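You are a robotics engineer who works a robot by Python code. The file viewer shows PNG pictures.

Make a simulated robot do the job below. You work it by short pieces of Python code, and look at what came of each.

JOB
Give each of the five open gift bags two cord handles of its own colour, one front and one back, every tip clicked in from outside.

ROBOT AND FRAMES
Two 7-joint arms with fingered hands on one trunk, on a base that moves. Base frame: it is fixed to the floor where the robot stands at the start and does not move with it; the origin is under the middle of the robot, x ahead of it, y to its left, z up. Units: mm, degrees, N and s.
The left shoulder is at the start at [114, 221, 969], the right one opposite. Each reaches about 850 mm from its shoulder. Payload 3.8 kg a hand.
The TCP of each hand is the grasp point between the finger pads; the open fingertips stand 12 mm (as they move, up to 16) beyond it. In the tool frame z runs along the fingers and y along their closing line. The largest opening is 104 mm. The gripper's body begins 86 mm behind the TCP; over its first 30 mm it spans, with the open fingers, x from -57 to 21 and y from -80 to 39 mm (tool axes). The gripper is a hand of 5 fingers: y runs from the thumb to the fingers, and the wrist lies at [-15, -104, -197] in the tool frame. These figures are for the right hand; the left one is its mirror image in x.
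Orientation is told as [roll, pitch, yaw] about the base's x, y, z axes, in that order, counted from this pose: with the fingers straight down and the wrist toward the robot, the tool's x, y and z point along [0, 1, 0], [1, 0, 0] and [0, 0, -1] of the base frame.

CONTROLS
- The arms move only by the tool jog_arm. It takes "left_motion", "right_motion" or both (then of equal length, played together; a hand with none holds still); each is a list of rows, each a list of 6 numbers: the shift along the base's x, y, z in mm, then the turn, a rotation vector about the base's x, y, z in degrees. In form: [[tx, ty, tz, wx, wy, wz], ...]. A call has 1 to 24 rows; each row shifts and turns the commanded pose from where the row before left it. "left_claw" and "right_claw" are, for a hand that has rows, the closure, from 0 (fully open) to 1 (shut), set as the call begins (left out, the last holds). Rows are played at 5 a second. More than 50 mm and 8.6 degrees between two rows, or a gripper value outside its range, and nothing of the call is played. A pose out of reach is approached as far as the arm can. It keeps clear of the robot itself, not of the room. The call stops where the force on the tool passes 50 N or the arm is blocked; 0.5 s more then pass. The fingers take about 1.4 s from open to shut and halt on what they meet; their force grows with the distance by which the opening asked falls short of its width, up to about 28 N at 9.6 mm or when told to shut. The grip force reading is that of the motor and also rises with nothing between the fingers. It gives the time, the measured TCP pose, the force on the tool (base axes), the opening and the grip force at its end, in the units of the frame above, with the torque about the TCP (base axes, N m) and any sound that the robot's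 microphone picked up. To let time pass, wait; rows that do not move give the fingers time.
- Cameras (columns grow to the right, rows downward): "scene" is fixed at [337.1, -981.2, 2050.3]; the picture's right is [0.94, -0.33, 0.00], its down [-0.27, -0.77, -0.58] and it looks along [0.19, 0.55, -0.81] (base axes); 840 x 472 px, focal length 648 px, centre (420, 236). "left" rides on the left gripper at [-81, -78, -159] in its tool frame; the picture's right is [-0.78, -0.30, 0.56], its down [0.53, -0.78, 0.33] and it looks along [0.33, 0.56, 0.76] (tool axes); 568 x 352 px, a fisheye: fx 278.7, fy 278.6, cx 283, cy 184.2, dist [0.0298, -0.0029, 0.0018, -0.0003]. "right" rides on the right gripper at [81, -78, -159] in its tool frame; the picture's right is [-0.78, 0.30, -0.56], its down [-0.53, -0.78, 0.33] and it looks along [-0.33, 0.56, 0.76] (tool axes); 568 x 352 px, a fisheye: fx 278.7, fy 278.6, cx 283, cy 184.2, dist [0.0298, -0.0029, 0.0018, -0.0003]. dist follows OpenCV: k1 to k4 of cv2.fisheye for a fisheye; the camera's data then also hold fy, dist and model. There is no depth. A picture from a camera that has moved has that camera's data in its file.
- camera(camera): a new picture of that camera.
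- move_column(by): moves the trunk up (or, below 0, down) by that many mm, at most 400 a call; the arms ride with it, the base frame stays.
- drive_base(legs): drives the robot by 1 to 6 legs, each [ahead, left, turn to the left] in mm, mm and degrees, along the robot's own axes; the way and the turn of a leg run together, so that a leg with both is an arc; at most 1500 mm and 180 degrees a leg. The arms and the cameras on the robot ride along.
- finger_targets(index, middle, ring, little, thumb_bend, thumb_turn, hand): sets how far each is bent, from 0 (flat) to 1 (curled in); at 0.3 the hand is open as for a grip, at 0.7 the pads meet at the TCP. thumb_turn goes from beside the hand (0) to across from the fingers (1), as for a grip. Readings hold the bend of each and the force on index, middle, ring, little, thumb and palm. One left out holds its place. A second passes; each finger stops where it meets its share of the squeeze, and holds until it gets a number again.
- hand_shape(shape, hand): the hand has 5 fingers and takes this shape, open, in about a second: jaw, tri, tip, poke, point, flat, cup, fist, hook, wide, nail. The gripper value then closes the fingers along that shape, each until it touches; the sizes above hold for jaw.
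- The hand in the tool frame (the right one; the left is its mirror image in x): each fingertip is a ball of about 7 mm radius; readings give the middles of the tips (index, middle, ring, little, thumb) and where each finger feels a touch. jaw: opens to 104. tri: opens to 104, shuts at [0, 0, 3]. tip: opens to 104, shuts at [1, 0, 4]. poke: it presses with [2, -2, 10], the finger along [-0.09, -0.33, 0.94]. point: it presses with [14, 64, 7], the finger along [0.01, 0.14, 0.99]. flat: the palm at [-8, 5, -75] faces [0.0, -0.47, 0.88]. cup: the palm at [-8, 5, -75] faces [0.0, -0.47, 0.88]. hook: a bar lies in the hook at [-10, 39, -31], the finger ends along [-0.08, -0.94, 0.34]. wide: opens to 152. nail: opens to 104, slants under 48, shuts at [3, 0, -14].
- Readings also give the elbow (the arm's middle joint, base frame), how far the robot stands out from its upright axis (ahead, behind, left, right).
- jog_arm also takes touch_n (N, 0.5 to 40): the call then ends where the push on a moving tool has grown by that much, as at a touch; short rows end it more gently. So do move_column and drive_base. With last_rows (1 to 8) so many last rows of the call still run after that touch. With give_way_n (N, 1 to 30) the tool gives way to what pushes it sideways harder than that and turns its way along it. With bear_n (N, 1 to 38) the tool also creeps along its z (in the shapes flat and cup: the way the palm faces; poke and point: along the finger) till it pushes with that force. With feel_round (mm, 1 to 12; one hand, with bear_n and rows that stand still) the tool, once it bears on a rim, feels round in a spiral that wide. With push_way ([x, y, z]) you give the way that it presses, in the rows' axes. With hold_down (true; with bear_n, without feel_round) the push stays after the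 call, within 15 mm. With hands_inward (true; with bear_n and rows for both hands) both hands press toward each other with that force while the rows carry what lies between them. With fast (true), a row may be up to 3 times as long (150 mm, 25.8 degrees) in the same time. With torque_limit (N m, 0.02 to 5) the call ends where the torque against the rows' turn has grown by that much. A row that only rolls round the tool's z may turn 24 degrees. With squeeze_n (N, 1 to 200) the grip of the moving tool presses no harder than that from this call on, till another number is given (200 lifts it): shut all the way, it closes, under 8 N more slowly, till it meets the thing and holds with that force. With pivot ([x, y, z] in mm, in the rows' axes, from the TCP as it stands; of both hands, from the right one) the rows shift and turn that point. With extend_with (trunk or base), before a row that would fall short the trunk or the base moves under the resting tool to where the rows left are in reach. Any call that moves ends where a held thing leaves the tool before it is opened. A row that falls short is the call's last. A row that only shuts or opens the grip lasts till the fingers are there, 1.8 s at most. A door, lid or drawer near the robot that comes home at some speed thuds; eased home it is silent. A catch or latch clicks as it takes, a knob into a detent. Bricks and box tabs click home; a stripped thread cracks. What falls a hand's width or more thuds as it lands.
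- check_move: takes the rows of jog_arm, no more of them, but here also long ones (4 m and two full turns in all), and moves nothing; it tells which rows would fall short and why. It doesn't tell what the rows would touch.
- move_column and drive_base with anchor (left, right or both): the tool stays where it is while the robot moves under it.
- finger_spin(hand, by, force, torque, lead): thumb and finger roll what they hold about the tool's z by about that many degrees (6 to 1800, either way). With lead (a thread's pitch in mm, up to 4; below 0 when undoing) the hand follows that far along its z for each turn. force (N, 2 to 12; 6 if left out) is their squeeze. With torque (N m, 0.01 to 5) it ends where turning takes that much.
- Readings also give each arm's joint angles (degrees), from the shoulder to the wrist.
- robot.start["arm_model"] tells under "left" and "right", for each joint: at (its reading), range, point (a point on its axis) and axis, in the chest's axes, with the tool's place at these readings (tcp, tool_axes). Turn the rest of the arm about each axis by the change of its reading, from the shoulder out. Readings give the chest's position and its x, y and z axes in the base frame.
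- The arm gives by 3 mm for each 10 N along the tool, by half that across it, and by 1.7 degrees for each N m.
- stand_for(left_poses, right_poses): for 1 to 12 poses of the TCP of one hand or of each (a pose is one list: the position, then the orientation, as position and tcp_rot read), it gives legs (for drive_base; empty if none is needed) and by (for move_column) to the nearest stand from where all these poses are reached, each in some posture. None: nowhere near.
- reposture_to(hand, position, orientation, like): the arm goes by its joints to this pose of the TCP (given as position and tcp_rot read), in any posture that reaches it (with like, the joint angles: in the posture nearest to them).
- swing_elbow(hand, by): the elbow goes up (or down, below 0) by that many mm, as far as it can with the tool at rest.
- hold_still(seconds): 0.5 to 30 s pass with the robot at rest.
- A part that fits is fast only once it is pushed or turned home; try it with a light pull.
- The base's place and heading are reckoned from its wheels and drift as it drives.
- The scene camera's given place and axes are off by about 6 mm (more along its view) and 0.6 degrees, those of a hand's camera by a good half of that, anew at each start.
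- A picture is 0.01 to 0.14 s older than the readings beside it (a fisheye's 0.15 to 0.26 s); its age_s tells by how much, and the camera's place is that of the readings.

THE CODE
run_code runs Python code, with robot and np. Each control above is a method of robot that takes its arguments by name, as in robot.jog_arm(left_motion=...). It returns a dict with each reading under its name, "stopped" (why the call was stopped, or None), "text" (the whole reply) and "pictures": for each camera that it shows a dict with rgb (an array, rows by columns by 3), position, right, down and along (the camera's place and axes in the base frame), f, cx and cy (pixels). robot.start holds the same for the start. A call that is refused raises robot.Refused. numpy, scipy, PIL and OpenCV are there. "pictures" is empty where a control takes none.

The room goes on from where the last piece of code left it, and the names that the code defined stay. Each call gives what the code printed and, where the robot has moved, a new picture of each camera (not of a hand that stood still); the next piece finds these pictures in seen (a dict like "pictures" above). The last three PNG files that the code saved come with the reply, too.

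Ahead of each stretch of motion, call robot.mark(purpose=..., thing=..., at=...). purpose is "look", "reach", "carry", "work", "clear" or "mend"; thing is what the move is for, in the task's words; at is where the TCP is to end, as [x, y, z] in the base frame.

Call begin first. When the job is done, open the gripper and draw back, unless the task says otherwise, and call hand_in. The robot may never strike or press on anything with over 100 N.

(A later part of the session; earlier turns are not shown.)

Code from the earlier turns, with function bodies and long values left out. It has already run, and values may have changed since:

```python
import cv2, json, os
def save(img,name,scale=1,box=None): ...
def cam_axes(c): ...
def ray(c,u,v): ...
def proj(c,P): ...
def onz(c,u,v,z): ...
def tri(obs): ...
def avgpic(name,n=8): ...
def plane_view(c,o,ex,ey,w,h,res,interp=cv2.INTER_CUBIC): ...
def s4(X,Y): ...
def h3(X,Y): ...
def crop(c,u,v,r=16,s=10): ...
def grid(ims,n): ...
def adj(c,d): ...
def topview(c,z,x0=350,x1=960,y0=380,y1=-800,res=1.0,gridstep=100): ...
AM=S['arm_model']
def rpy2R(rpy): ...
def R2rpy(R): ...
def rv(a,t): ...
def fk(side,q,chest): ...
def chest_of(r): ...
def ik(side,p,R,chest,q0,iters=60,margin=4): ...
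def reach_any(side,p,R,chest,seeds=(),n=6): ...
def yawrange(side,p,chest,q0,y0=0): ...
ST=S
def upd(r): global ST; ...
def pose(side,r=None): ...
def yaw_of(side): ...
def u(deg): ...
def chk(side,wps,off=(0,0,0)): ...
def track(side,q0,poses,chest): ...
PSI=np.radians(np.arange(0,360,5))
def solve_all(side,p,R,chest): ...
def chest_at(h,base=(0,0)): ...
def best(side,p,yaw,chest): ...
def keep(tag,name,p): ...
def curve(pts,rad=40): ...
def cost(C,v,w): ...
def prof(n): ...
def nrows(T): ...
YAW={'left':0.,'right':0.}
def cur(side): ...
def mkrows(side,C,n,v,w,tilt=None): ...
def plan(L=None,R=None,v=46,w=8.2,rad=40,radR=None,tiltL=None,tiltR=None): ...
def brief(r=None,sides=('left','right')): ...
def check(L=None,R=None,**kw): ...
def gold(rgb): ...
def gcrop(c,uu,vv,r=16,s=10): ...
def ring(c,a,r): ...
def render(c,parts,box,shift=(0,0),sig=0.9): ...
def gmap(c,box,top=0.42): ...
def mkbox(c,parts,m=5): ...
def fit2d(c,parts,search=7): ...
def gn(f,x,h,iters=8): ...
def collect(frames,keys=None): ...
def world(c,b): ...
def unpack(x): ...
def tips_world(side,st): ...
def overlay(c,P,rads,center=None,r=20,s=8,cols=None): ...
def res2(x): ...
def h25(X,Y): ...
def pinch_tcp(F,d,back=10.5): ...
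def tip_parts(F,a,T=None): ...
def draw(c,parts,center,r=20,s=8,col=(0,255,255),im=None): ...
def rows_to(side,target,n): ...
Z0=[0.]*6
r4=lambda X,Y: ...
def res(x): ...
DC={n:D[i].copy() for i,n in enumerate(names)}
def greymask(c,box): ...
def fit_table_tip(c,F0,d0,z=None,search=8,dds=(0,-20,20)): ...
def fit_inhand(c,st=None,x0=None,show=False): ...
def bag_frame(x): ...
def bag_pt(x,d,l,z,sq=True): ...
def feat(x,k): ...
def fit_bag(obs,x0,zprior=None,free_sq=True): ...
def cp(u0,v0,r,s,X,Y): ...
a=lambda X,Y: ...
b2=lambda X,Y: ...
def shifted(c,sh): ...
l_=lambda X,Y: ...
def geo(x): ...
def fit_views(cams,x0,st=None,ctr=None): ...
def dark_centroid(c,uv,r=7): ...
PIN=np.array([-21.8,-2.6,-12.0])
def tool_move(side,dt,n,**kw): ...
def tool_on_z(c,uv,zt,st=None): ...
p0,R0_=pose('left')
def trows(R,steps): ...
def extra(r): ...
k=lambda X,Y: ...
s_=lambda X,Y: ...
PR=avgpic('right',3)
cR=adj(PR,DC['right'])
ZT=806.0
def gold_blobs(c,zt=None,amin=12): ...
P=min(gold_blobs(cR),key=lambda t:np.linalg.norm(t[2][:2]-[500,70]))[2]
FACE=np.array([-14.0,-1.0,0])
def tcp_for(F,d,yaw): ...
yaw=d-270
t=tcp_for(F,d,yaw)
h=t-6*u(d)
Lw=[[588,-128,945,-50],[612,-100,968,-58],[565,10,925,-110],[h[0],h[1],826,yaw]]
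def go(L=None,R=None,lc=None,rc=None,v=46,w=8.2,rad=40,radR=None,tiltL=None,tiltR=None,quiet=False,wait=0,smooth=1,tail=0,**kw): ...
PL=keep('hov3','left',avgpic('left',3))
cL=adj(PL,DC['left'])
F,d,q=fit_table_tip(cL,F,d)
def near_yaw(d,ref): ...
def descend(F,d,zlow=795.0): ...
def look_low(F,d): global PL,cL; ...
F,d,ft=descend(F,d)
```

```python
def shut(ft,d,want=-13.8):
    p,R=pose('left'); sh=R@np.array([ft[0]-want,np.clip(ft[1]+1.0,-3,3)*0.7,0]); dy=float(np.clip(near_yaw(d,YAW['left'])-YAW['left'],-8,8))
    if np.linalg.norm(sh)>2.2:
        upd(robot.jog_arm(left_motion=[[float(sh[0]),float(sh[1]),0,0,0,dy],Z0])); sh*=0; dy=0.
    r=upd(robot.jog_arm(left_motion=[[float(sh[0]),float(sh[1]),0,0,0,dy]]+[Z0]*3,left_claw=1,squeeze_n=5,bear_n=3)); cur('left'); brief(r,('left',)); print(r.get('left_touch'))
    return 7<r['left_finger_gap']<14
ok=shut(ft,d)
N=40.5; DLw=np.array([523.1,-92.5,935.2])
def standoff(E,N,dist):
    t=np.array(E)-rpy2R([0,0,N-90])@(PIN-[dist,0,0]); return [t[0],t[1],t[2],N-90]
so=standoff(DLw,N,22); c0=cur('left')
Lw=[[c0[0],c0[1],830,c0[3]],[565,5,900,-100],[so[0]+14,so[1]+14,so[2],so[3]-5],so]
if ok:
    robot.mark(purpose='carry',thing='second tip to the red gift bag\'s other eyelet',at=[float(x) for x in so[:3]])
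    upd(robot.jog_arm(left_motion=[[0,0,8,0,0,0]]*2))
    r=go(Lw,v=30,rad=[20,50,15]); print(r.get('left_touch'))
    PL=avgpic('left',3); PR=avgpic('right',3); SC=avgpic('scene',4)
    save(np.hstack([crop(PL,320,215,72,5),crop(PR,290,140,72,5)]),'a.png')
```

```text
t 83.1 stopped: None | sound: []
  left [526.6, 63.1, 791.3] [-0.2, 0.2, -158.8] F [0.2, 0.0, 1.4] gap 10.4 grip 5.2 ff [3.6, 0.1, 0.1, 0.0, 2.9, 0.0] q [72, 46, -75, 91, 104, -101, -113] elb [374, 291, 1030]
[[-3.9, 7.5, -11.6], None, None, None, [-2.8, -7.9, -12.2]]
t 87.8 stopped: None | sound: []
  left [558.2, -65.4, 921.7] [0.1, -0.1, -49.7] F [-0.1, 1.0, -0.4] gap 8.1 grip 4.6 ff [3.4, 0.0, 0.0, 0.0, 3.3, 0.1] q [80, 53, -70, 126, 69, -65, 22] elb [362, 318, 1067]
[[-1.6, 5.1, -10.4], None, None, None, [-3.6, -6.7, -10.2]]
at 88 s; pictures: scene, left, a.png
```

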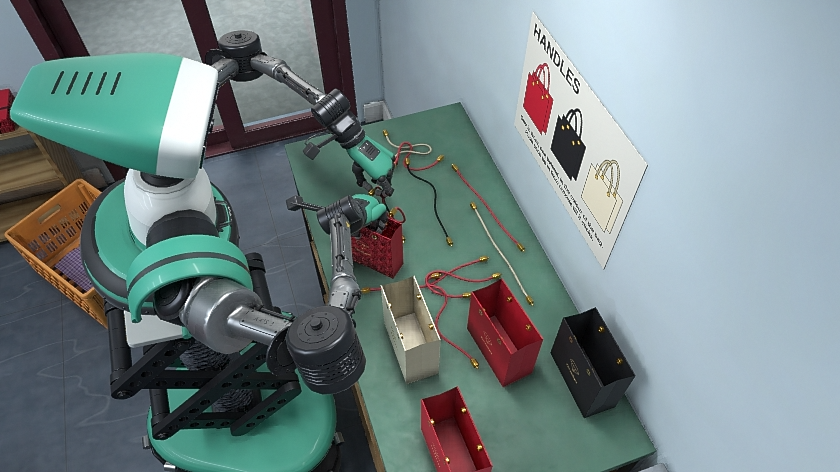

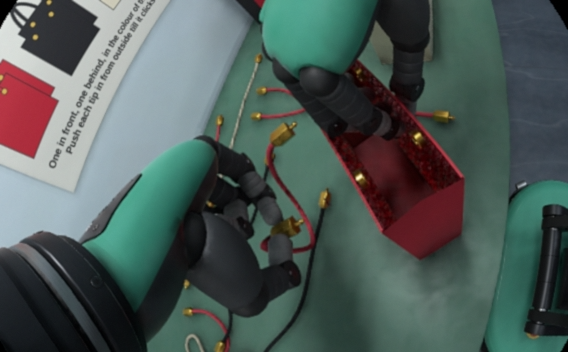

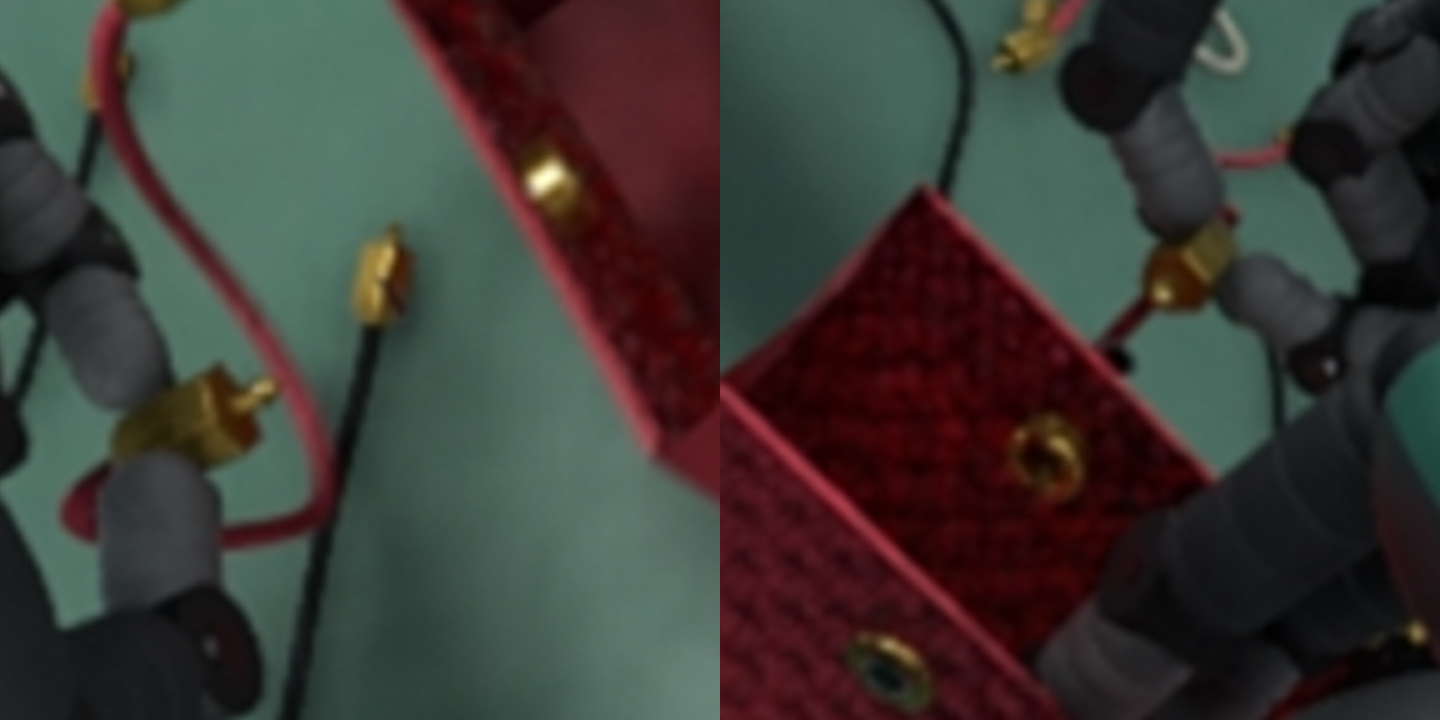

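```python
cL=adj(PL,DC['left']); cR=adj(PR,DC['right']); p,R=pose('left')
x,parts,e=fit_views([cL,cR],np.array([-14.5,-1.5,-12,0,3.])); print(x.round(1),e)
save(np.hstack([draw(cL,parts,np.array([310,214]),24,15),draw(cR,parts,np.array([304,130]),24,15)]),'a.png')
```

```text
[-10.7  -1.2  -7.2  -0.   -1.4] 32.363575
at 88 s; pictures: a.png
```

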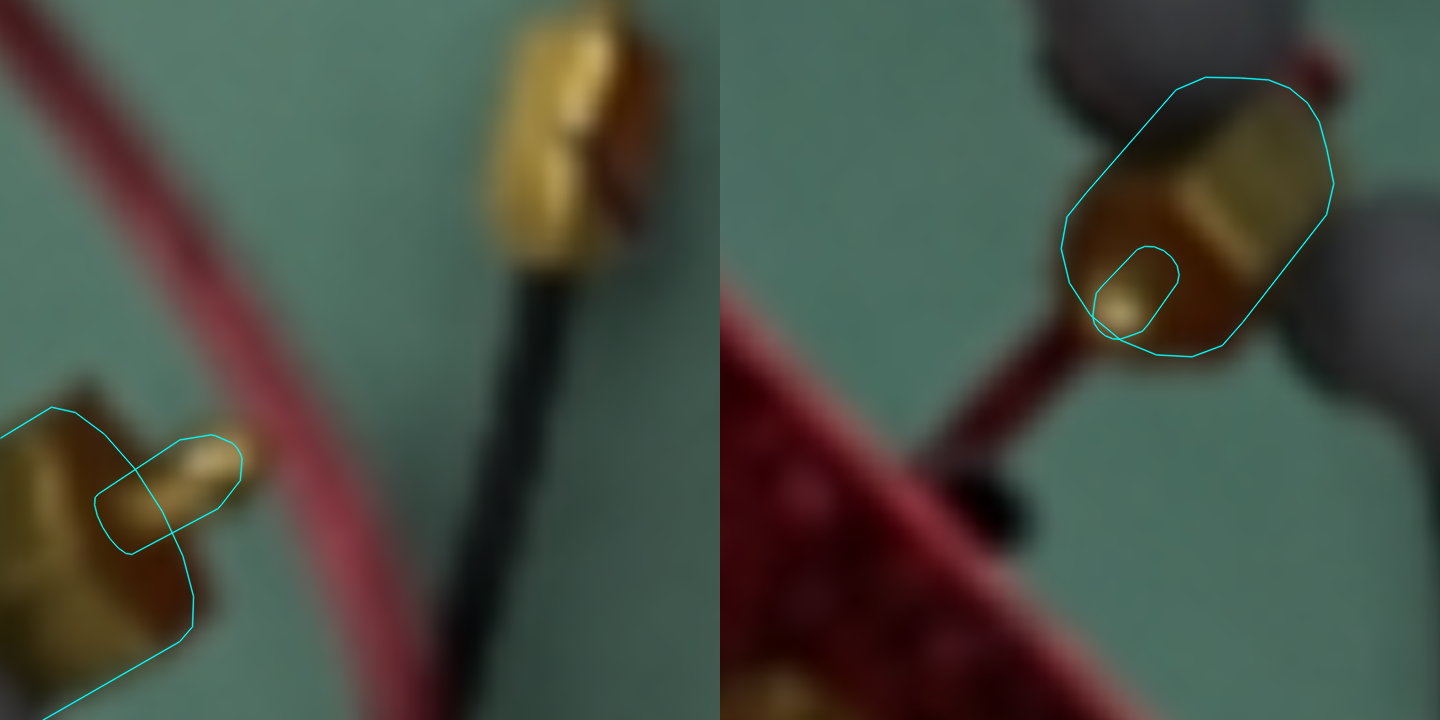

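```python
l_=lambda X,Y:cp(310,214,24,15,X,Y); r_=lambda X,Y:cp(304,130,24,15,X-720,Y)
Hh,e1=tri([(cL,l_(208,470)),(cR,r_(1124,306))]); Dd,e2=tri([(cL,l_(600,182)),(cR,r_(985,513))])
print(((Hh-p)@R).round(1),e1,((Dd-p)@R).round(1),e2,'diff',((Dd-Hh)@R).round(1))
print('left only: head',tool_on_z(cL,l_(208,470),-12).round(1),'dot',((onz(cL,*l_(600,182),935.2)-p)@R).round(1),onz(cL,*l_(600,182),935.2).round(1))
A_,B_=onz(cL,*cp(320,215,72,5,395,0),952.7),onz(cL,*cp(320,215,72,5,652,452),952.7); v=B_-A_; print('rim normal',np.degrees(np.arctan2(v[1],v[0]))-90)
tw=tips_world('left',ST); print((proj(cR,tw[[0,4]])-[218,68])*5+[720,0])
```

```text
[-16.   -1.5  -7.7] [[-0.2, -0.2], [-0.2, -0.0]] [-38.2  -0.4  -8.9] [[-0.1, -0.1], [-0.1, -0.0]] diff [-22.1   1.1  -1.2]
left only: head [-18.   -3.9 -12. ] dot [-39.5  -3.  -13.6] [526.1 -88.7 935.2]
rim normal 41.50494201049503
[[1257.88775807  288.27372716]
 [1177.7372886   181.79750199]]
at 88 s; pictures: none, as the robot has not moved
```

```python
robot.mark(purpose='work',thing='second tip into the red gift bag\'s eyelet',at=[538,-82,923])
def enter(dist,dy,dz,dyaw=0.):
    global p0,R0_
    p0,R0_=pose('left'); n=max(2,int(np.ceil((dist-3)/6)))
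    rows=trows(R0_,[[-(dist-3)/n,dy/n,dz/n]]*n+[[-1.5,0,0]]*7)
    for i in range(n): rows[i][5]=float(dyaw/n)
    r=upd(robot.jog_arm(left_motion=rows,touch_n=3)); cur('left'); report(r); return r
def report(r):
    print('moved',((pose('left')[0]-p0)@R0_).round(1),'F',(np.array(r.get('left_mean force',r['left_wrist_force']))@R0_).round(1),'gap',r['left_finger_gap'],'ff',r['left_finger forces'][0],r['left_finger forces'][4],'tips',r['left_fingertips'][0],r['left_fingertips'][4],'H',r['right_position'],r['right_wrist_force'],'heard',r.get('heard'),'|',(r['stopped'] or '')[:22])
r=enter(20,1.0,-1.3)
PL=avgpic('left',3); PR=avgpic('right',3); cL=adj(PL,DC['left']); cR=adj(PR,DC['right'])
save(np.hstack([crop(PL,298,224,24,15),crop(PR,300,136,24,15)]),'a.png')
```

```text
moved [-21.9   2.3  -1.7] F [1.7 0.6 0.6] gap 7.5 ff 4.5 3.6 tips [-4.3, 9.9, -14.5] [-2.6, -12.6, -14.3] H [496.6, -157.1, 922.5] [-0.7, -3.6, 16.5] heard None | stopped in row 9 (left
at 91 s; pictures: scene, left, a.png
```

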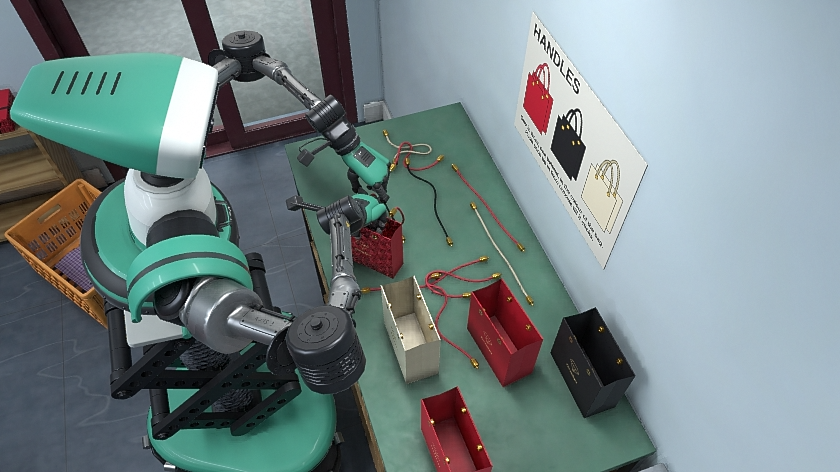

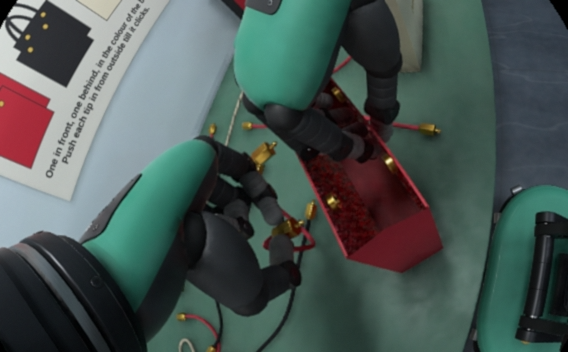

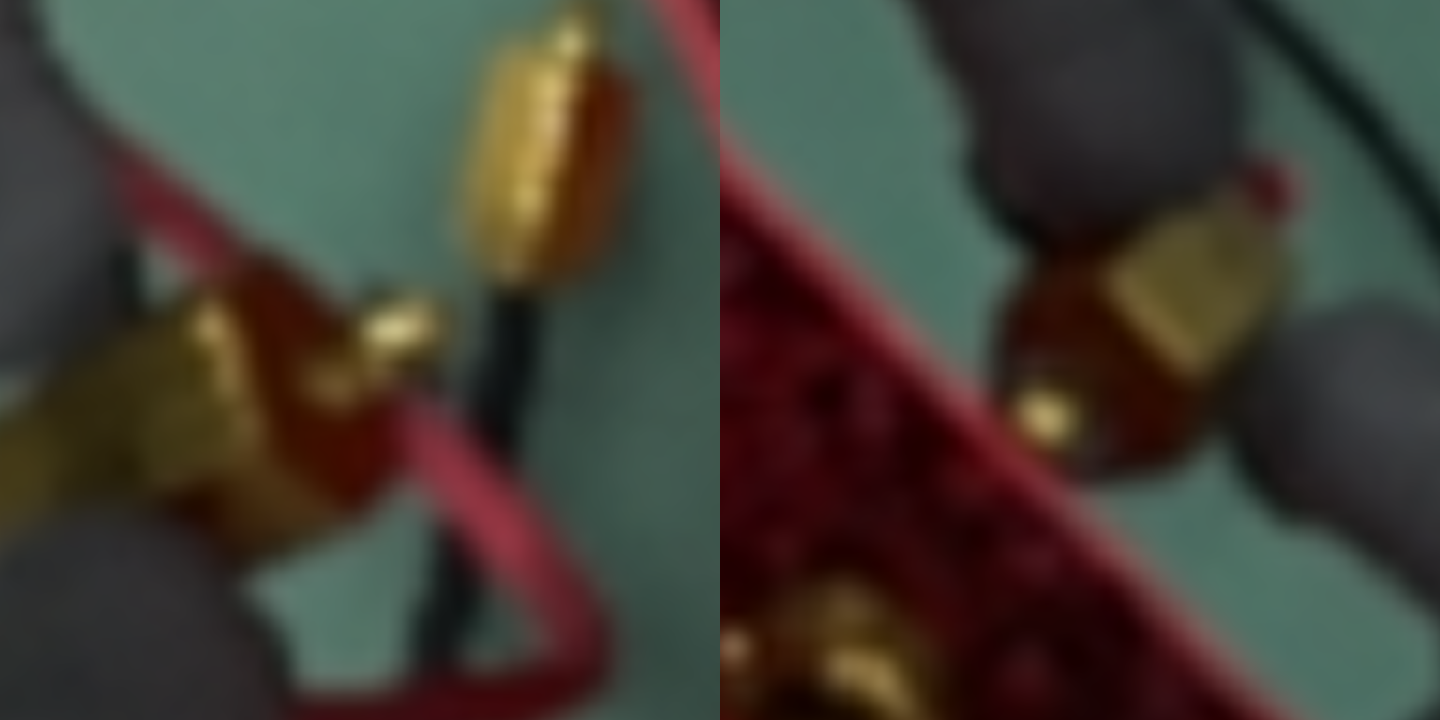

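```python
def press(maxF=14,n=10):
    p,R=pose('left'); f0=float(np.array(ST['left_wrist_force'])@R[:,0])
    r=upd(robot.jog_arm(left_motion=trows(R,[[-0.5,0,0]]*2+[[-1.2,0,0]]*n),left_claw=1,squeeze_n=16,touch_n=float(max(3,maxF-f0)))); report(r); return r
r=press(13,8)
```

```text
moved [-28.4   1.8  -2.7] F [10.5  1.1 -1.1] gap 6.5 ff 15.3 16.3 tips [-7.4, 8.5, -14.3] [-1.6, -12.7, -15.1] H [494.5, -159.8, 922.0] [-7.0, -8.3, 16.2] heard None |
at 93 s; pictures: scene, left
```

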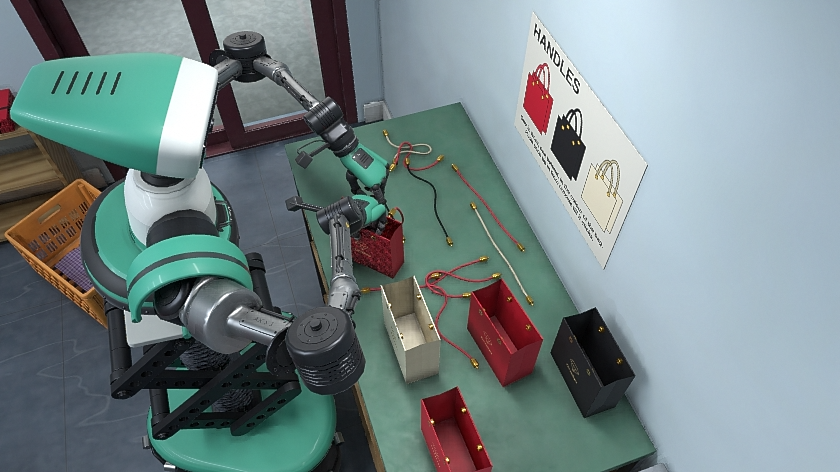

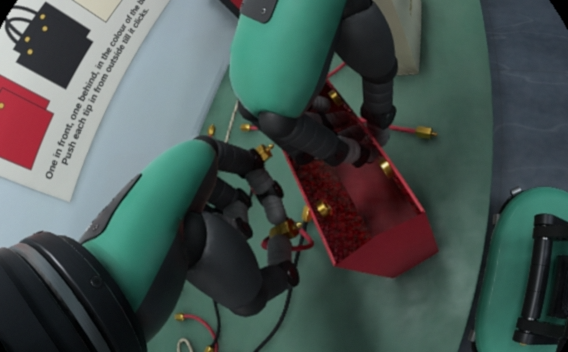

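```python
PL=avgpic('left',3); PR=avgpic('right',3); cL=adj(PL,DC['left']); cR=adj(PR,DC['right']); p,R=pose('left')
x,parts,e=fit_views([cL],np.array([-13,-2,-12,0,3.])); print(x.round(1),e); print(ST['left_touch'])
save(np.hstack([crop(PL,288,224,30,12),crop(PR,300,136,30,12)]),'a.png')
```

```text
[  0.6  11.2  16.1   3.8 -24.9] 73.18701
[[-4.3, 4.0, -9.9], None, None, None, [-1.5, -7.8, -10.0]]
at 93 s; pictures: a.png
```

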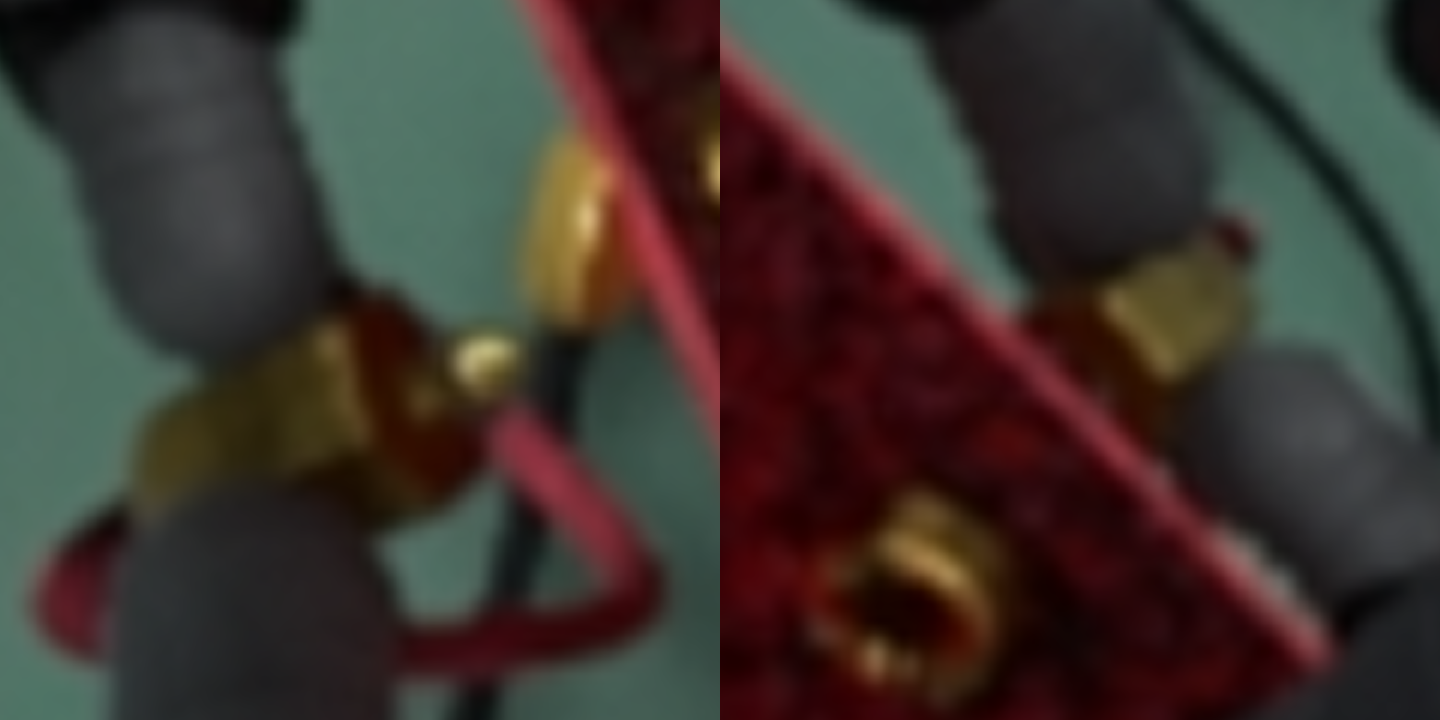

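```python
r=upd(robot.jog_arm(left_motion=trows(R0_,[[-1.2,0,0]]*4),touch_n=5.5)); report(r)
```

```text
moved [-30.1   1.   -2.7] F [14.3 -1.1 -4.3] gap 6.5 ff 15.1 18.7 tips [-7.4, 8.5, -14.3] [-1.6, -12.7, -15.1] H [493.0, -159.1, 923.9] [-8.7, -10.1, 16.9] heard None |
at 94 s; pictures: scene
```

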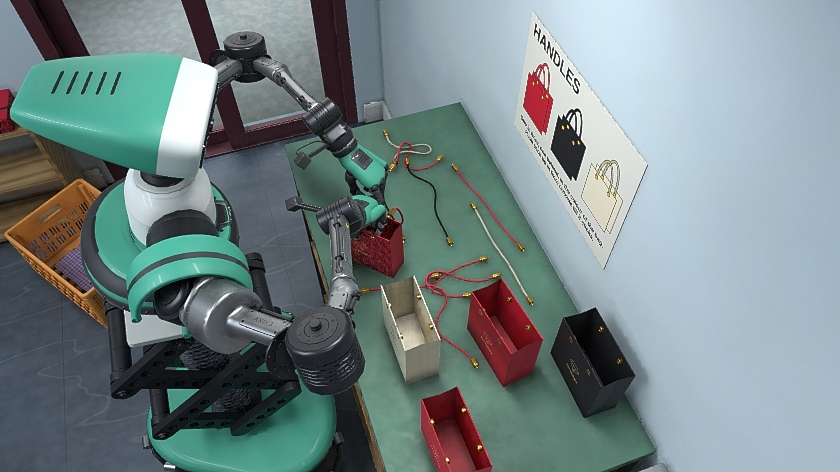

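```python
r=upd(robot.jog_arm(left_motion=trows(R0_,[[0,-0.2,-0.8]]*3+[[0,0,0]]*2))); report(r)
```

```text
moved [-32.2   0.4  -5.3] F [10.7 -2.2 -0.1] gap 6.4 ff 13.7 18.4 tips [-7.7, 7.2, -14.3] [-2.8, -13.0, -14.2] H [493.0, -159.2, 923.7] [-8.5, -9.3, 14.7] heard None |
at 95 s; pictures: scene
```

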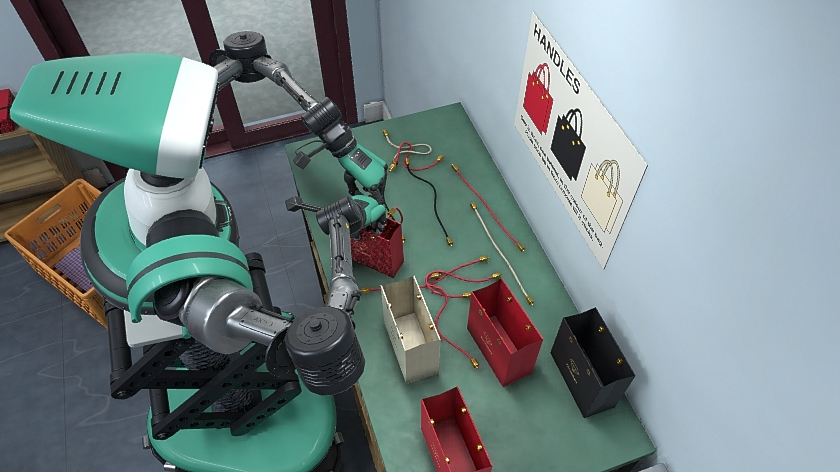

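```python
PL=avgpic('left',3); PR=avgpic('right',3); cL=adj(PL,DC['left']); cR=adj(PR,DC['right']); p,R=pose('left'); print(ST['left_touch'],ST['left_ft_torque'])
save(np.hstack([crop(PL,288,224,30,12),crop(PL,280,190,72,5)]),'a.png')
```

```text
[[-6.2, 2.7, -9.9], None, None, None, [-3.7, -8.1, -9.6]] [-0.05, 0.07, -0.07]
at 95 s; pictures: a.png
```

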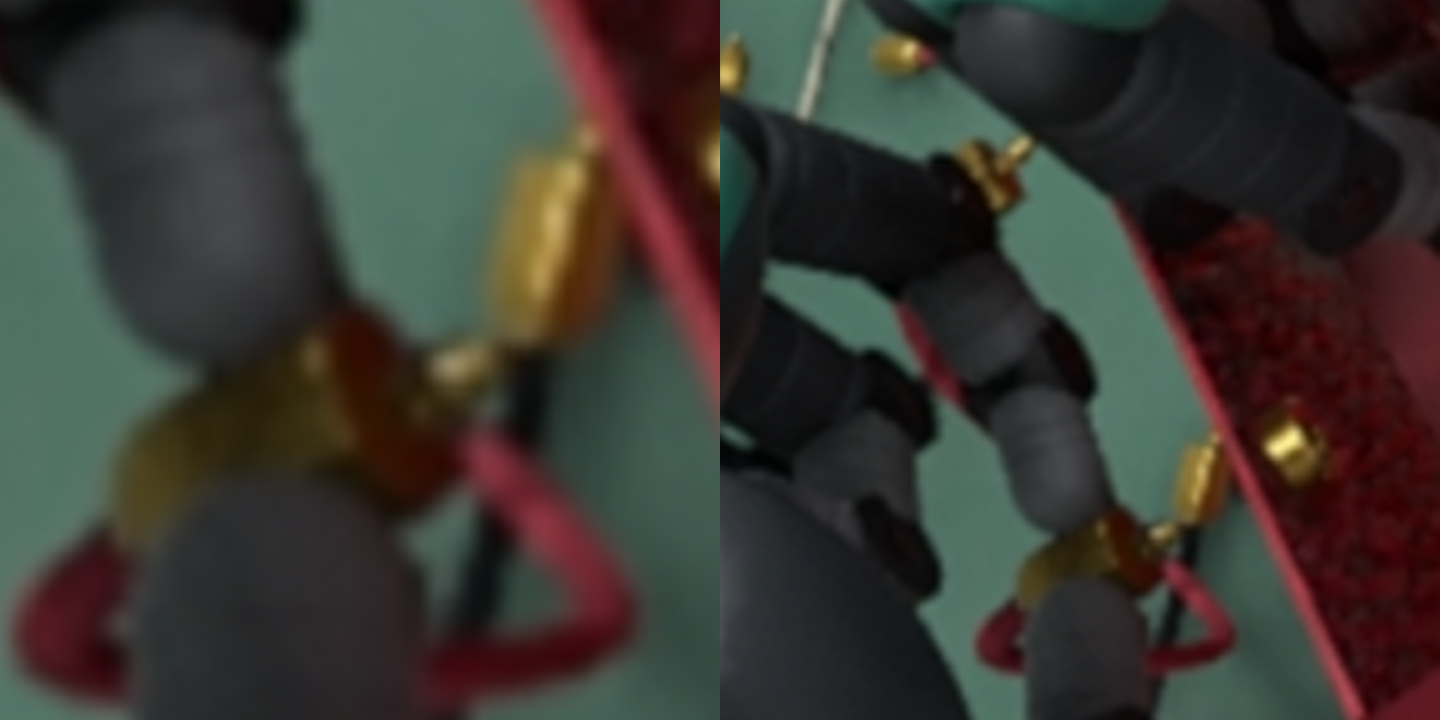

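```python
k=lambda X,Y:cp(280,190,72,5,X-720,Y)
A_,B_=onz(cL,*k(1121,212),954),onz(cL,*k(1355,712),954); v=B_-A_; Nn=np.degrees(np.arctan2(v[1],v[0]))-90; print('rim normal',Nn,'hand',YAW['left']+90)
H1=onz(cL,*k(1020,150),937); H2=onz(cL,*cp(288,224,30,12,462,368),937); print('heads',H1.round(1),H2.round(1),'diff along n',(H2-H1)@u(Nn),'along l',(H2-H1)@u(Nn+90))
print('head2 tool',((H2-p)@R).round(1),'z of tool -12:',p[2]+12)
ims=[]
for Hh,ce in[(H1,proj(cL,H1)+[-5,4]),(H2,proj(cL,H2)+[-8,4])]:
    ims.append(draw(cL,tip_parts(Hh+5*u(Nn),-u(Nn)),ce,20,12))
SC=avgpic('scene',6); cS=adj(SC,DC['scene']); ims.append(crop(SC,390,214,16,15))
save(np.hstack(ims),'a.png')
save(crop(PR,270,175,100,4),'b.png')
```

```text
rim normal 42.51165072473768 hand 40.2
heads [ 563.1 -147.1  937. ] [518.4 -94.1 937. ] diff along n 2.8794668915295434 along l 69.2720786647742
head2 tool [-16.7  -4.2 -10.1] z of tool -12: 938.9
at 95 s; pictures: a.png, b.png
```

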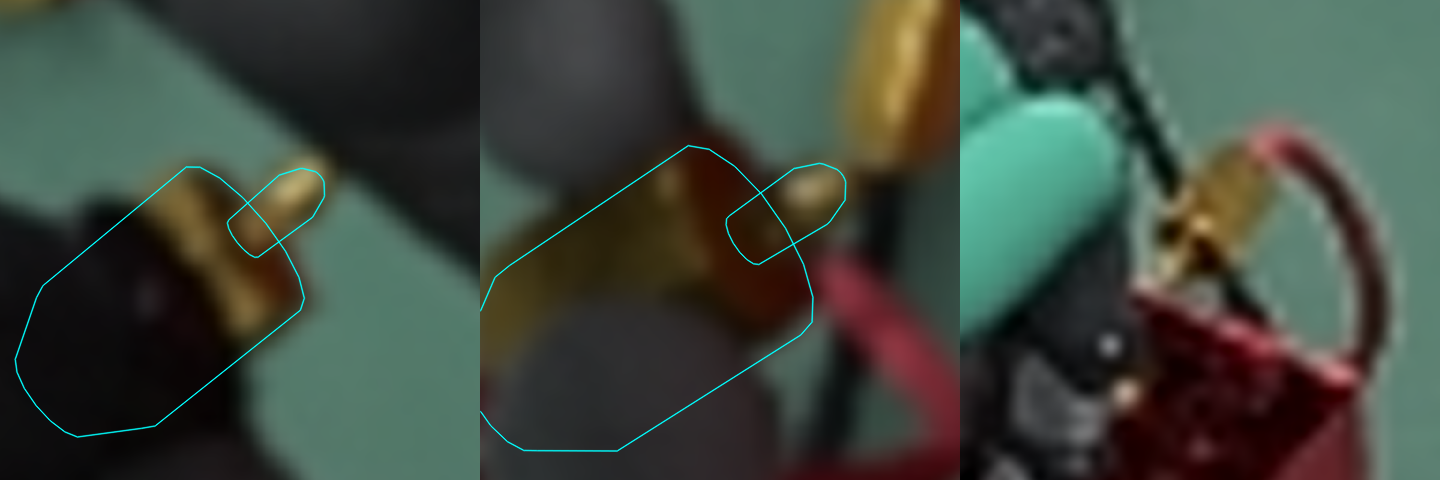

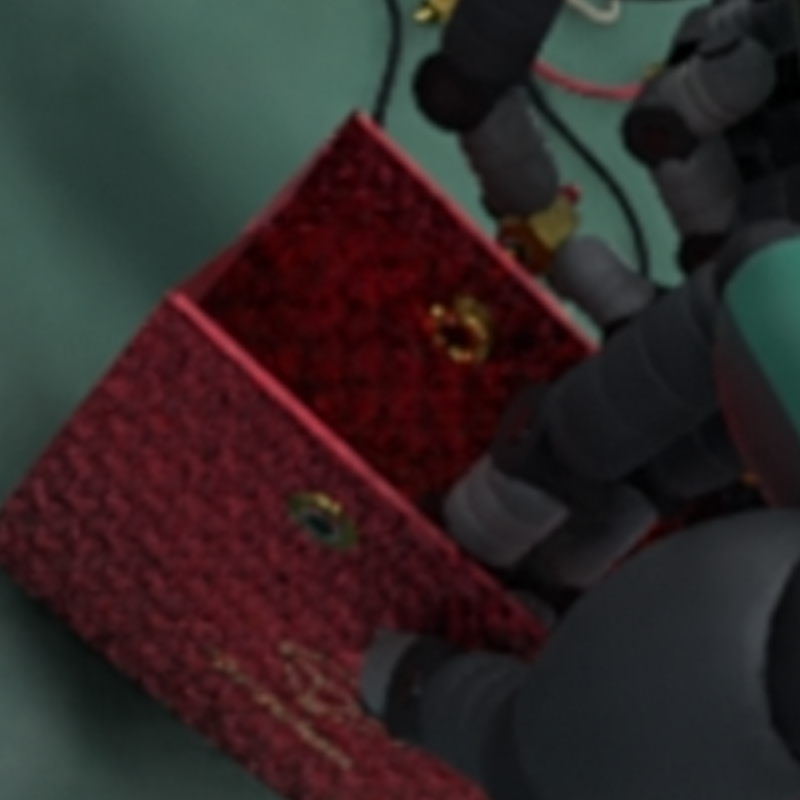

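```python
r=upd(robot.jog_arm(left_motion=trows(R0_,[[0,-0.5,0]]*2+[[0,0,0]]*2),left_claw=1,squeeze_n=24)); report(r); print(r['left_touch'],r['left_grasp_force'])
if not r.get('heard'):
    r=upd(robot.jog_arm(left_motion=trows(R0_,[[-1.2,0,-0.3]]*4+[[0,0,0]]*2),touch_n=7)); report(r); print(r['left_touch'])
PL=avgpic('left',3); save(np.hstack([crop(PL,288,224,30,12),crop(PL,280,190,72,5)]),'a.png')
```

```text
moved [-35.6  -1.3  -4.4] F [ 7.8 -4.3 -1.2] gap 5.9 ff 18.3 24.0 tips [-4.2, 8.1, -14.2] [-5.4, -13.6, -13.5] H [494.0, -158.5, 920.4] [-5.3, -9.0, 15.2] heard snap | 
[[-2.4, 3.4, -9.9], None, None, None, [-1.8, -8.9, -8.7]] 24.2
at 96 s; pictures: scene, a.png
```

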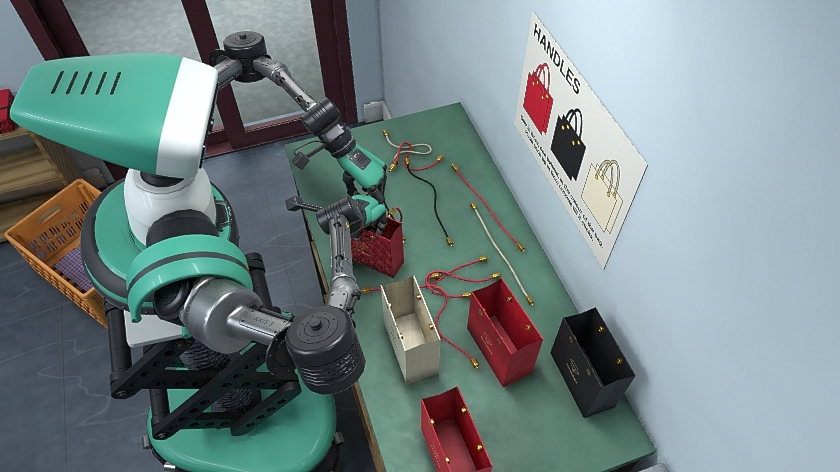

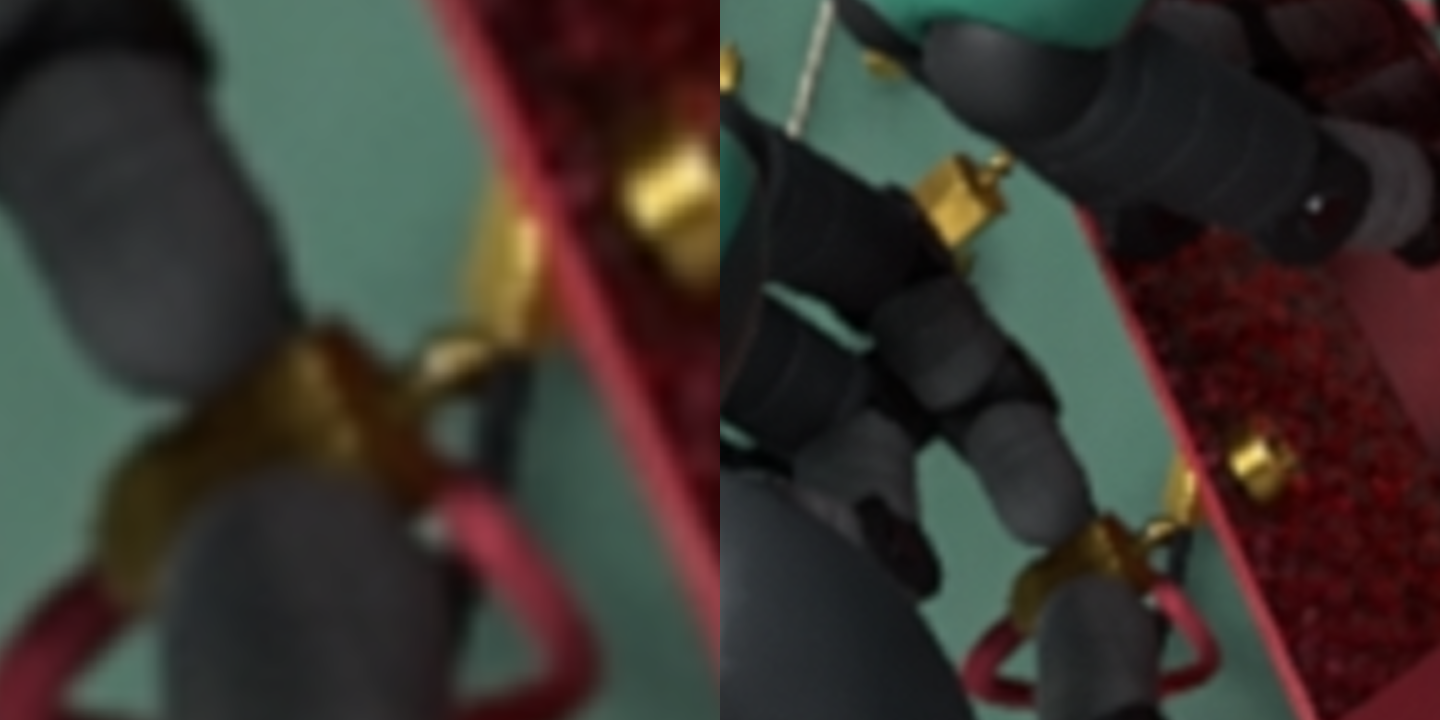

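```python
def pull(target=-2.5):
    p,R=pose('left'); f=np.array(ST.get('left_mean force',ST['left_wrist_force']))@R
    dist=(f[0]-target)/1.3; n=max(3,int(np.ceil(dist/2)))
    r=upd(robot.jog_arm(left_motion=trows(R,[[dist/n,f[1]/2/n,f[2]/2/n]]*n+[[0,0,0]]*2))); report(r); return r
r=pull()
```

```text
moved [-30.4  -2.8  -4.3] F [-1.   0.6  2.4] gap 5.1 ff 21.4 21.4 tips [-4.2, 8.1, -14.2] [-6.4, -12.5, -14.1] H [497.1, -157.6, 921.9] [0.1, -0.8, 15.0] heard None |
at 98 s; pictures: scene, left
```

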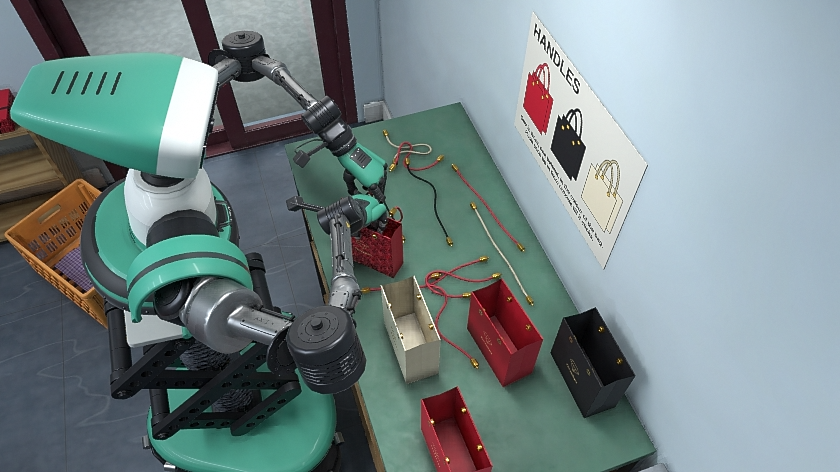

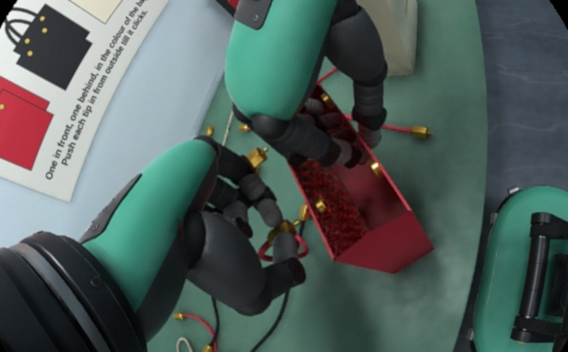

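```python
r=upd(robot.jog_arm(left_motion=trows(R0_,[[1.1,0,0.4]]*2+[[0,0,0]]*2))); report(r)
def bag_from_hand(off=5.5,lat=6):
    c=cur('right'); N=c[3]-off
    return c[:3]*[1,1,0]+33*u(N)-lat*u(N+90),N
CB=np.array([524.5,-139,0]); NB=42.5
hp=cur('right'); print(hp,CB-33*u(NB)+6*u(NB+90))
def arc(C0,C1,h0,da,z0,z1,zl,n=None):
    """carry the hand round the bag's centre; h0: hand pose [x,y,z,yaw]"""
    rel=np.array([h0[0]-C0[0],h0[1]-C0[1],0]); n=n or max(2,int(abs(da)/15)); out=[[h0[0],h0[1],zl,h0[3]]]
    for i in range(1,n+1):
        q=C0+(C1-C0)*i/n+rv([0,0,1],np.radians(da*i/n))@rel; out.append([q[0],q[1],zl,h0[3]+da*i/n])
    out.append([out[-1][0],out[-1][1],z1,out[-1][3]]); return out
c0=cur('left')
Lw=[[c0[0]+5,c0[1]+5,950,c0[3]],[590,-20,980,-48],[680,130,930,-30]]
for a_ in(90,110,130):
    W1=arc(CB,CB,hp,a_,hp[2],926,948)
    e=W1[-1]; N2=NB+a_-180; g=CB-33*u(N2)+6*u(N2+90)
    W2=[[e[0],e[1],985,e[3]],[CB[0],CB[1],990,e[3]-90],[g[0],g[1],985,N2+5.5],[g[0],g[1],936,N2+5.5]]
    W3=arc(CB,CB,W2[-1],48-N2,936,936,958)
    print(a_,check(Lw,W1,radR=10),check(None,W1+W2,radR=10),check(None,W1+W2+W3,radR=10))
```

```text
moved [-27.7  -3.7  -3.4] F [-2.8  0.2  0.6] gap 4.5 ff 21.1 22.4 tips [-3.7, 8.2, -14.4] [-6.4, -12.5, -14.1] H [495.8, -157.4, 921.2] [-1.4, 0.0, 12.8] heard None | 
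[ 495.8 -157.4  921.2   53.1] [ 496.11630664 -156.87081283    0.        ]
90 (14, 'every row is in reach') (38, 'right hand would fall short: row 20, 21, 22, 23, 24 (row 20: joint 1, 2 at its end (1 is at the shoulder); short by 6.0 mm and 11.0 degrees; another posture of the arm reaches the last pose; with extend_with the robot looks for a place from which the rows are in reach)') (50, 'right hand would fall short: row 15, 16, 17, 18, 19, 20 (row 15: joint 1, 2 at its end (1 is at the shoulder); short by 3.0 mm and 5.0 degrees; another posture of the arm reaches the last pose; with extend_with the robot looks for a place from which the rows are in reach)')
110 (16, 'right hand would fall short: row 13, 14, 15 (row 13: joint 1, 2 at its end (1 is at the shoulder); short by 5.0 mm and 7.0 degrees; another posture of the arm reaches the last pose; with extend_with the robot looks for a place from which the rows are in reach)') (41, 'right hand would fall short: row 8, 9, 10, 11, 22, 23, 24 (row 8: joint 1, 2 at its end (1 is at the shoulder); short by 10.0 mm and 16.0 degrees; another posture of the arm reaches the last pose; with extend_with the robot looks for a place from which the rows are in reach)') (50, 'right hand would fall short: row 7, 8, 9, 18, 19, 20 (row 7: joint 1, 2 at its end (1 is at the shoulder); short by 15.0 mm and 21.0 degrees; another posture of the arm reaches the last pose; with extend_with the robot looks for a place from which the rows are in reach)')
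130 (18, 'right hand would fall short: row 13, 14, 15, 16, 17 (row 13: joint 1, 2 at its end (1 is at the shoulder); short by 6.0 mm and 8.0 degrees; another posture of the arm reaches the last pose; with extend_with the robot looks for a place from which the rows are in reach)') (43, 'right hand would fall short: row 7, 8, 9, 10, 11, 12, 13, 14, 24 (row 7: joint 1, 2 at its end (1 is at the shoulder); short by 7.0 mm and 9.0 degrees; another posture of the arm reaches the last pose; with extend_with the robot looks for a place from which the rows are in reach)') (50, 'right hand would fall short: row 7, 8, 9, 10, 11, 12, 20 (row 7: joint 1, 2 at its end (1 is at the shoulder); short by 17.0 mm and 25.0 degrees; another posture of the arm reaches the last pose; with extend_with the robot looks for a place from which the rows are in reach)')
at 99 s; pictures: scene
```

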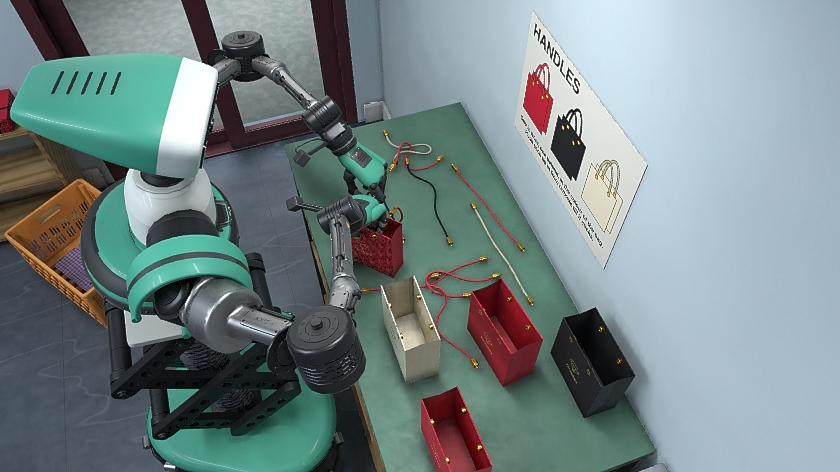

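```python
chn=chest_of(ST)
def psi_now(side):
    Q,M,El=solve_all(side,*pose(side),chest_of(ST)); i=np.unravel_index(np.argmin(np.abs(Q-ST[side+'_joint angles']).sum(-1)),M.shape); return np.degrees(PSI[i[0]]),i[1]
print(psi_now('right'),psi_now('left'))
idx=[4,6,8,10,12,14,16,18,20,22]
print('psi',np.degrees(PSI[idx]))
for z_ in (940,985):
  for yaw in range(-45,200,20):
    g=CB-33*u(yaw-5.5)+6*u(yaw+84.5); g[2]=z_
    Q,M,El=solve_all('right',g,rpy2R([0,0,yaw]),chn)
    lo,hi=np.array(AM['right']['range']).T
    print(z_,yaw,[f"{int(M[i,0])}(j{np.argmin(np.minimum(Q[i,0]-lo,hi-Q[i,0]))+1})" for i in idx],'elbow z',El[[8,12,16],2].round(0))
```

```text
(np.float64(65.0), np.int64(0)) (np.float64(80.0), np.int64(0))
psi [ 20.  30.  40.  50.  60.  70.  80.  90. 100. 110.]
940 -45 ['-28(j6)', '-31(j6)', '-31(j6)', '-29(j6)', '-25(j6)', '-20(j6)', '-13(j6)', '-6(j6)', '1(j6)', '9(j6)'] elbow z [ 945. 1009. 1088.]
940 -25 ['-21(j6)', '-23(j6)', '-23(j6)', '-21(j6)', '-17(j6)', '-12(j6)', '-5(j6)', '1(j6)', '8(j6)', '16(j6)'] elbow z [ 932. 1001. 1085.]
940 -5 ['-13(j6)', '-14(j6)', '-13(j6)', '-10(j6)', '-6(j6)', '0(j6)', '5(j6)', '10(j4)', '10(j4)', '10(j4)'] elbow z [ 922.  994. 1083.]
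940 15 ['-5(j6)', '-3(j6)', '0(j6)', '3(j6)', '5(j4)', '5(j4)', '5(j4)', '5(j4)', '5(j4)', '5(j4)'] elbow z [ 917.  991. 1081.]
940 35 ['1(j6)', '4(j4)', '4(j4)', '4(j4)', '4(j4)', '4(j4)', '4(j4)', '4(j4)', '4(j4)', '4(j4)'] elbow z [ 917.  991. 1081.]
940 55 ['4(j6)', '8(j4)', '8(j4)', '8(j4)', '8(j4)', '8(j4)', '8(j4)', '8(j4)', '8(j4)', '8(j4)'] elbow z [ 921.  993. 1082.]
940 75 ['3(j6)', '11(j6)', '16(j4)', '16(j4)', '16(j4)', '16(j4)', '16(j4)', '16(j4)', '16(j4)', '16(j4)'] elbow z [ 929.  999. 1085.]
940 95 ['0(j6)', '7(j6)', '15(j6)', '23(j6)', '27(j4)', '27(j4)', '27(j4)', '27(j4)', '27(j4)', '27(j3)'] elbow z [ 941. 1007. 1087.]
940 115 ['-6(j6)', '0(j6)', '8(j6)', '15(j6)', '23(j6)', '30(j6)', '37(j6)', '38(j4)', '32(j5)', '23(j5)'] elbow z [ 956. 1017. 1091.]
940 135 ['-14(j6)', '-7(j6)', '0(j6)', '6(j6)', '13(j6)', '19(j6)', '25(j6)', '31(j6)', '28(j5)', '20(j5)'] elbow z [ 973. 1028. 1095.]
940 155 ['-22(j6)', '-16(j6)', '-10(j6)', '-3(j6)', '2(j6)', '8(j6)', '13(j6)', '18(j6)', '23(j6)', '21(j5)'] elbow z [ 990. 1039. 1099.]
940 175 ['-30(j6)', '-25(j6)', '-19(j6)', '-13(j6)', '-7(j6)', '-2(j6)', '2(j6)', '7(j6)', '12(j6)', '16(j6)'] elbow z [1004. 1048. 1102.]
940 195 ['-37(j6)', '-32(j6)', '-27(j6)', '-22(j6)', '-16(j6)', '-11(j6)', '-6(j6)', '-1(j6)', '3(j6)', '7(j6)'] elbow z [1013. 1054. 1104.]
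985 -45 ['-32(j6)', '-35(j6)', '-36(j6)', '-34(j6)', '-30(j6)', '-24(j6)', '-17(j6)', '-9(j6)', '-2(j6)', '5(j6)'] elbow z [ 967. 1030. 1108.]
985 -25 ['-26(j6)', '-29(j6)', '-29(j6)', '-26(j6)', '-22(j6)', '-16(j6)', '-9(j6)', '-2(j6)', '5(j6)', '13(j6)'] elbow z [ 954. 1021. 1104.]
985 -5 ['-20(j6)', '-21(j6)', '-19(j6)', '-16(j6)', '-11(j6)', '-5(j6)', '1(j6)', '9(j6)', '11(j4)', '11(j4)'] elbow z [ 944. 1015. 1101.]
985 15 ['-13(j6)', '-11(j6)', '-8(j6)', '-3(j6)', '2(j6)', '6(j4)', '6(j4)', '6(j4)', '6(j4)', '6(j4)'] elbow z [ 939. 1011. 1099.]
985 35 ['-6(j6)', '-2(j6)', '3(j6)', '5(j4)', '5(j4)', '5(j4)', '5(j4)', '5(j4)', '5(j4)', '5(j4)'] elbow z [ 938. 1010. 1099.]
985 55 ['-1(j6)', '4(j6)', '9(j4)', '9(j4)', '9(j4)', '9(j4)', '9(j4)', '9(j4)', '9(j4)', '9(j4)'] elbow z [ 942. 1013. 1100.]
985 75 ['0(j6)', '6(j6)', '14(j6)', '17(j4)', '17(j4)', '17(j4)', '17(j4)', '17(j4)', '17(j4)', '17(j4)'] elbow z [ 951. 1020. 1103.]
985 95 ['-3(j6)', '4(j6)', '12(j6)', '20(j6)', '28(j4)', '28(j4)', '28(j4)', '28(j4)', '28(j4)', '28(j4)'] elbow z [ 964. 1028. 1107.]
985 115 ['-9(j6)', '-1(j6)', '5(j6)', '13(j6)', '20(j6)', '27(j6)', '34(j6)', '37(j5)', '29(j5)', '19(j5)'] elbow z [ 979. 1038. 1111.]
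985 135 ['-16(j6)', '-9(j6)', '-2(j6)', '3(j6)', '10(j6)', '16(j6)', '22(j6)', '28(j6)', '25(j5)', '17(j5)'] elbow z [ 996. 1050. 1116.]
985 155 ['-24(j6)', '-18(j6)', '-12(j6)', '-6(j6)', '0(j6)', '5(j6)', '10(j6)', '15(j6)', '20(j6)', '18(j5)'] elbow z [1013. 1061. 1120.]
985 175 ['-33(j6)', '-27(j6)', '-21(j6)', '-16(j6)', '-10(j6)', '-5(j6)', '0(j6)', '4(j6)', '8(j6)', '12(j6)'] elbow z [1027. 1071. 1123.]
985 195 ['-40(j6)', '-35(j6)', '-30(j6)', '-25(j6)', '-19(j6)', '-14(j6)', '-9(j6)', '-4(j6)', '0(j6)', '3(j6)'] elbow z [1036. 1076. 1126.]
at 99 s; pictures: none, as the robot has not moved
```

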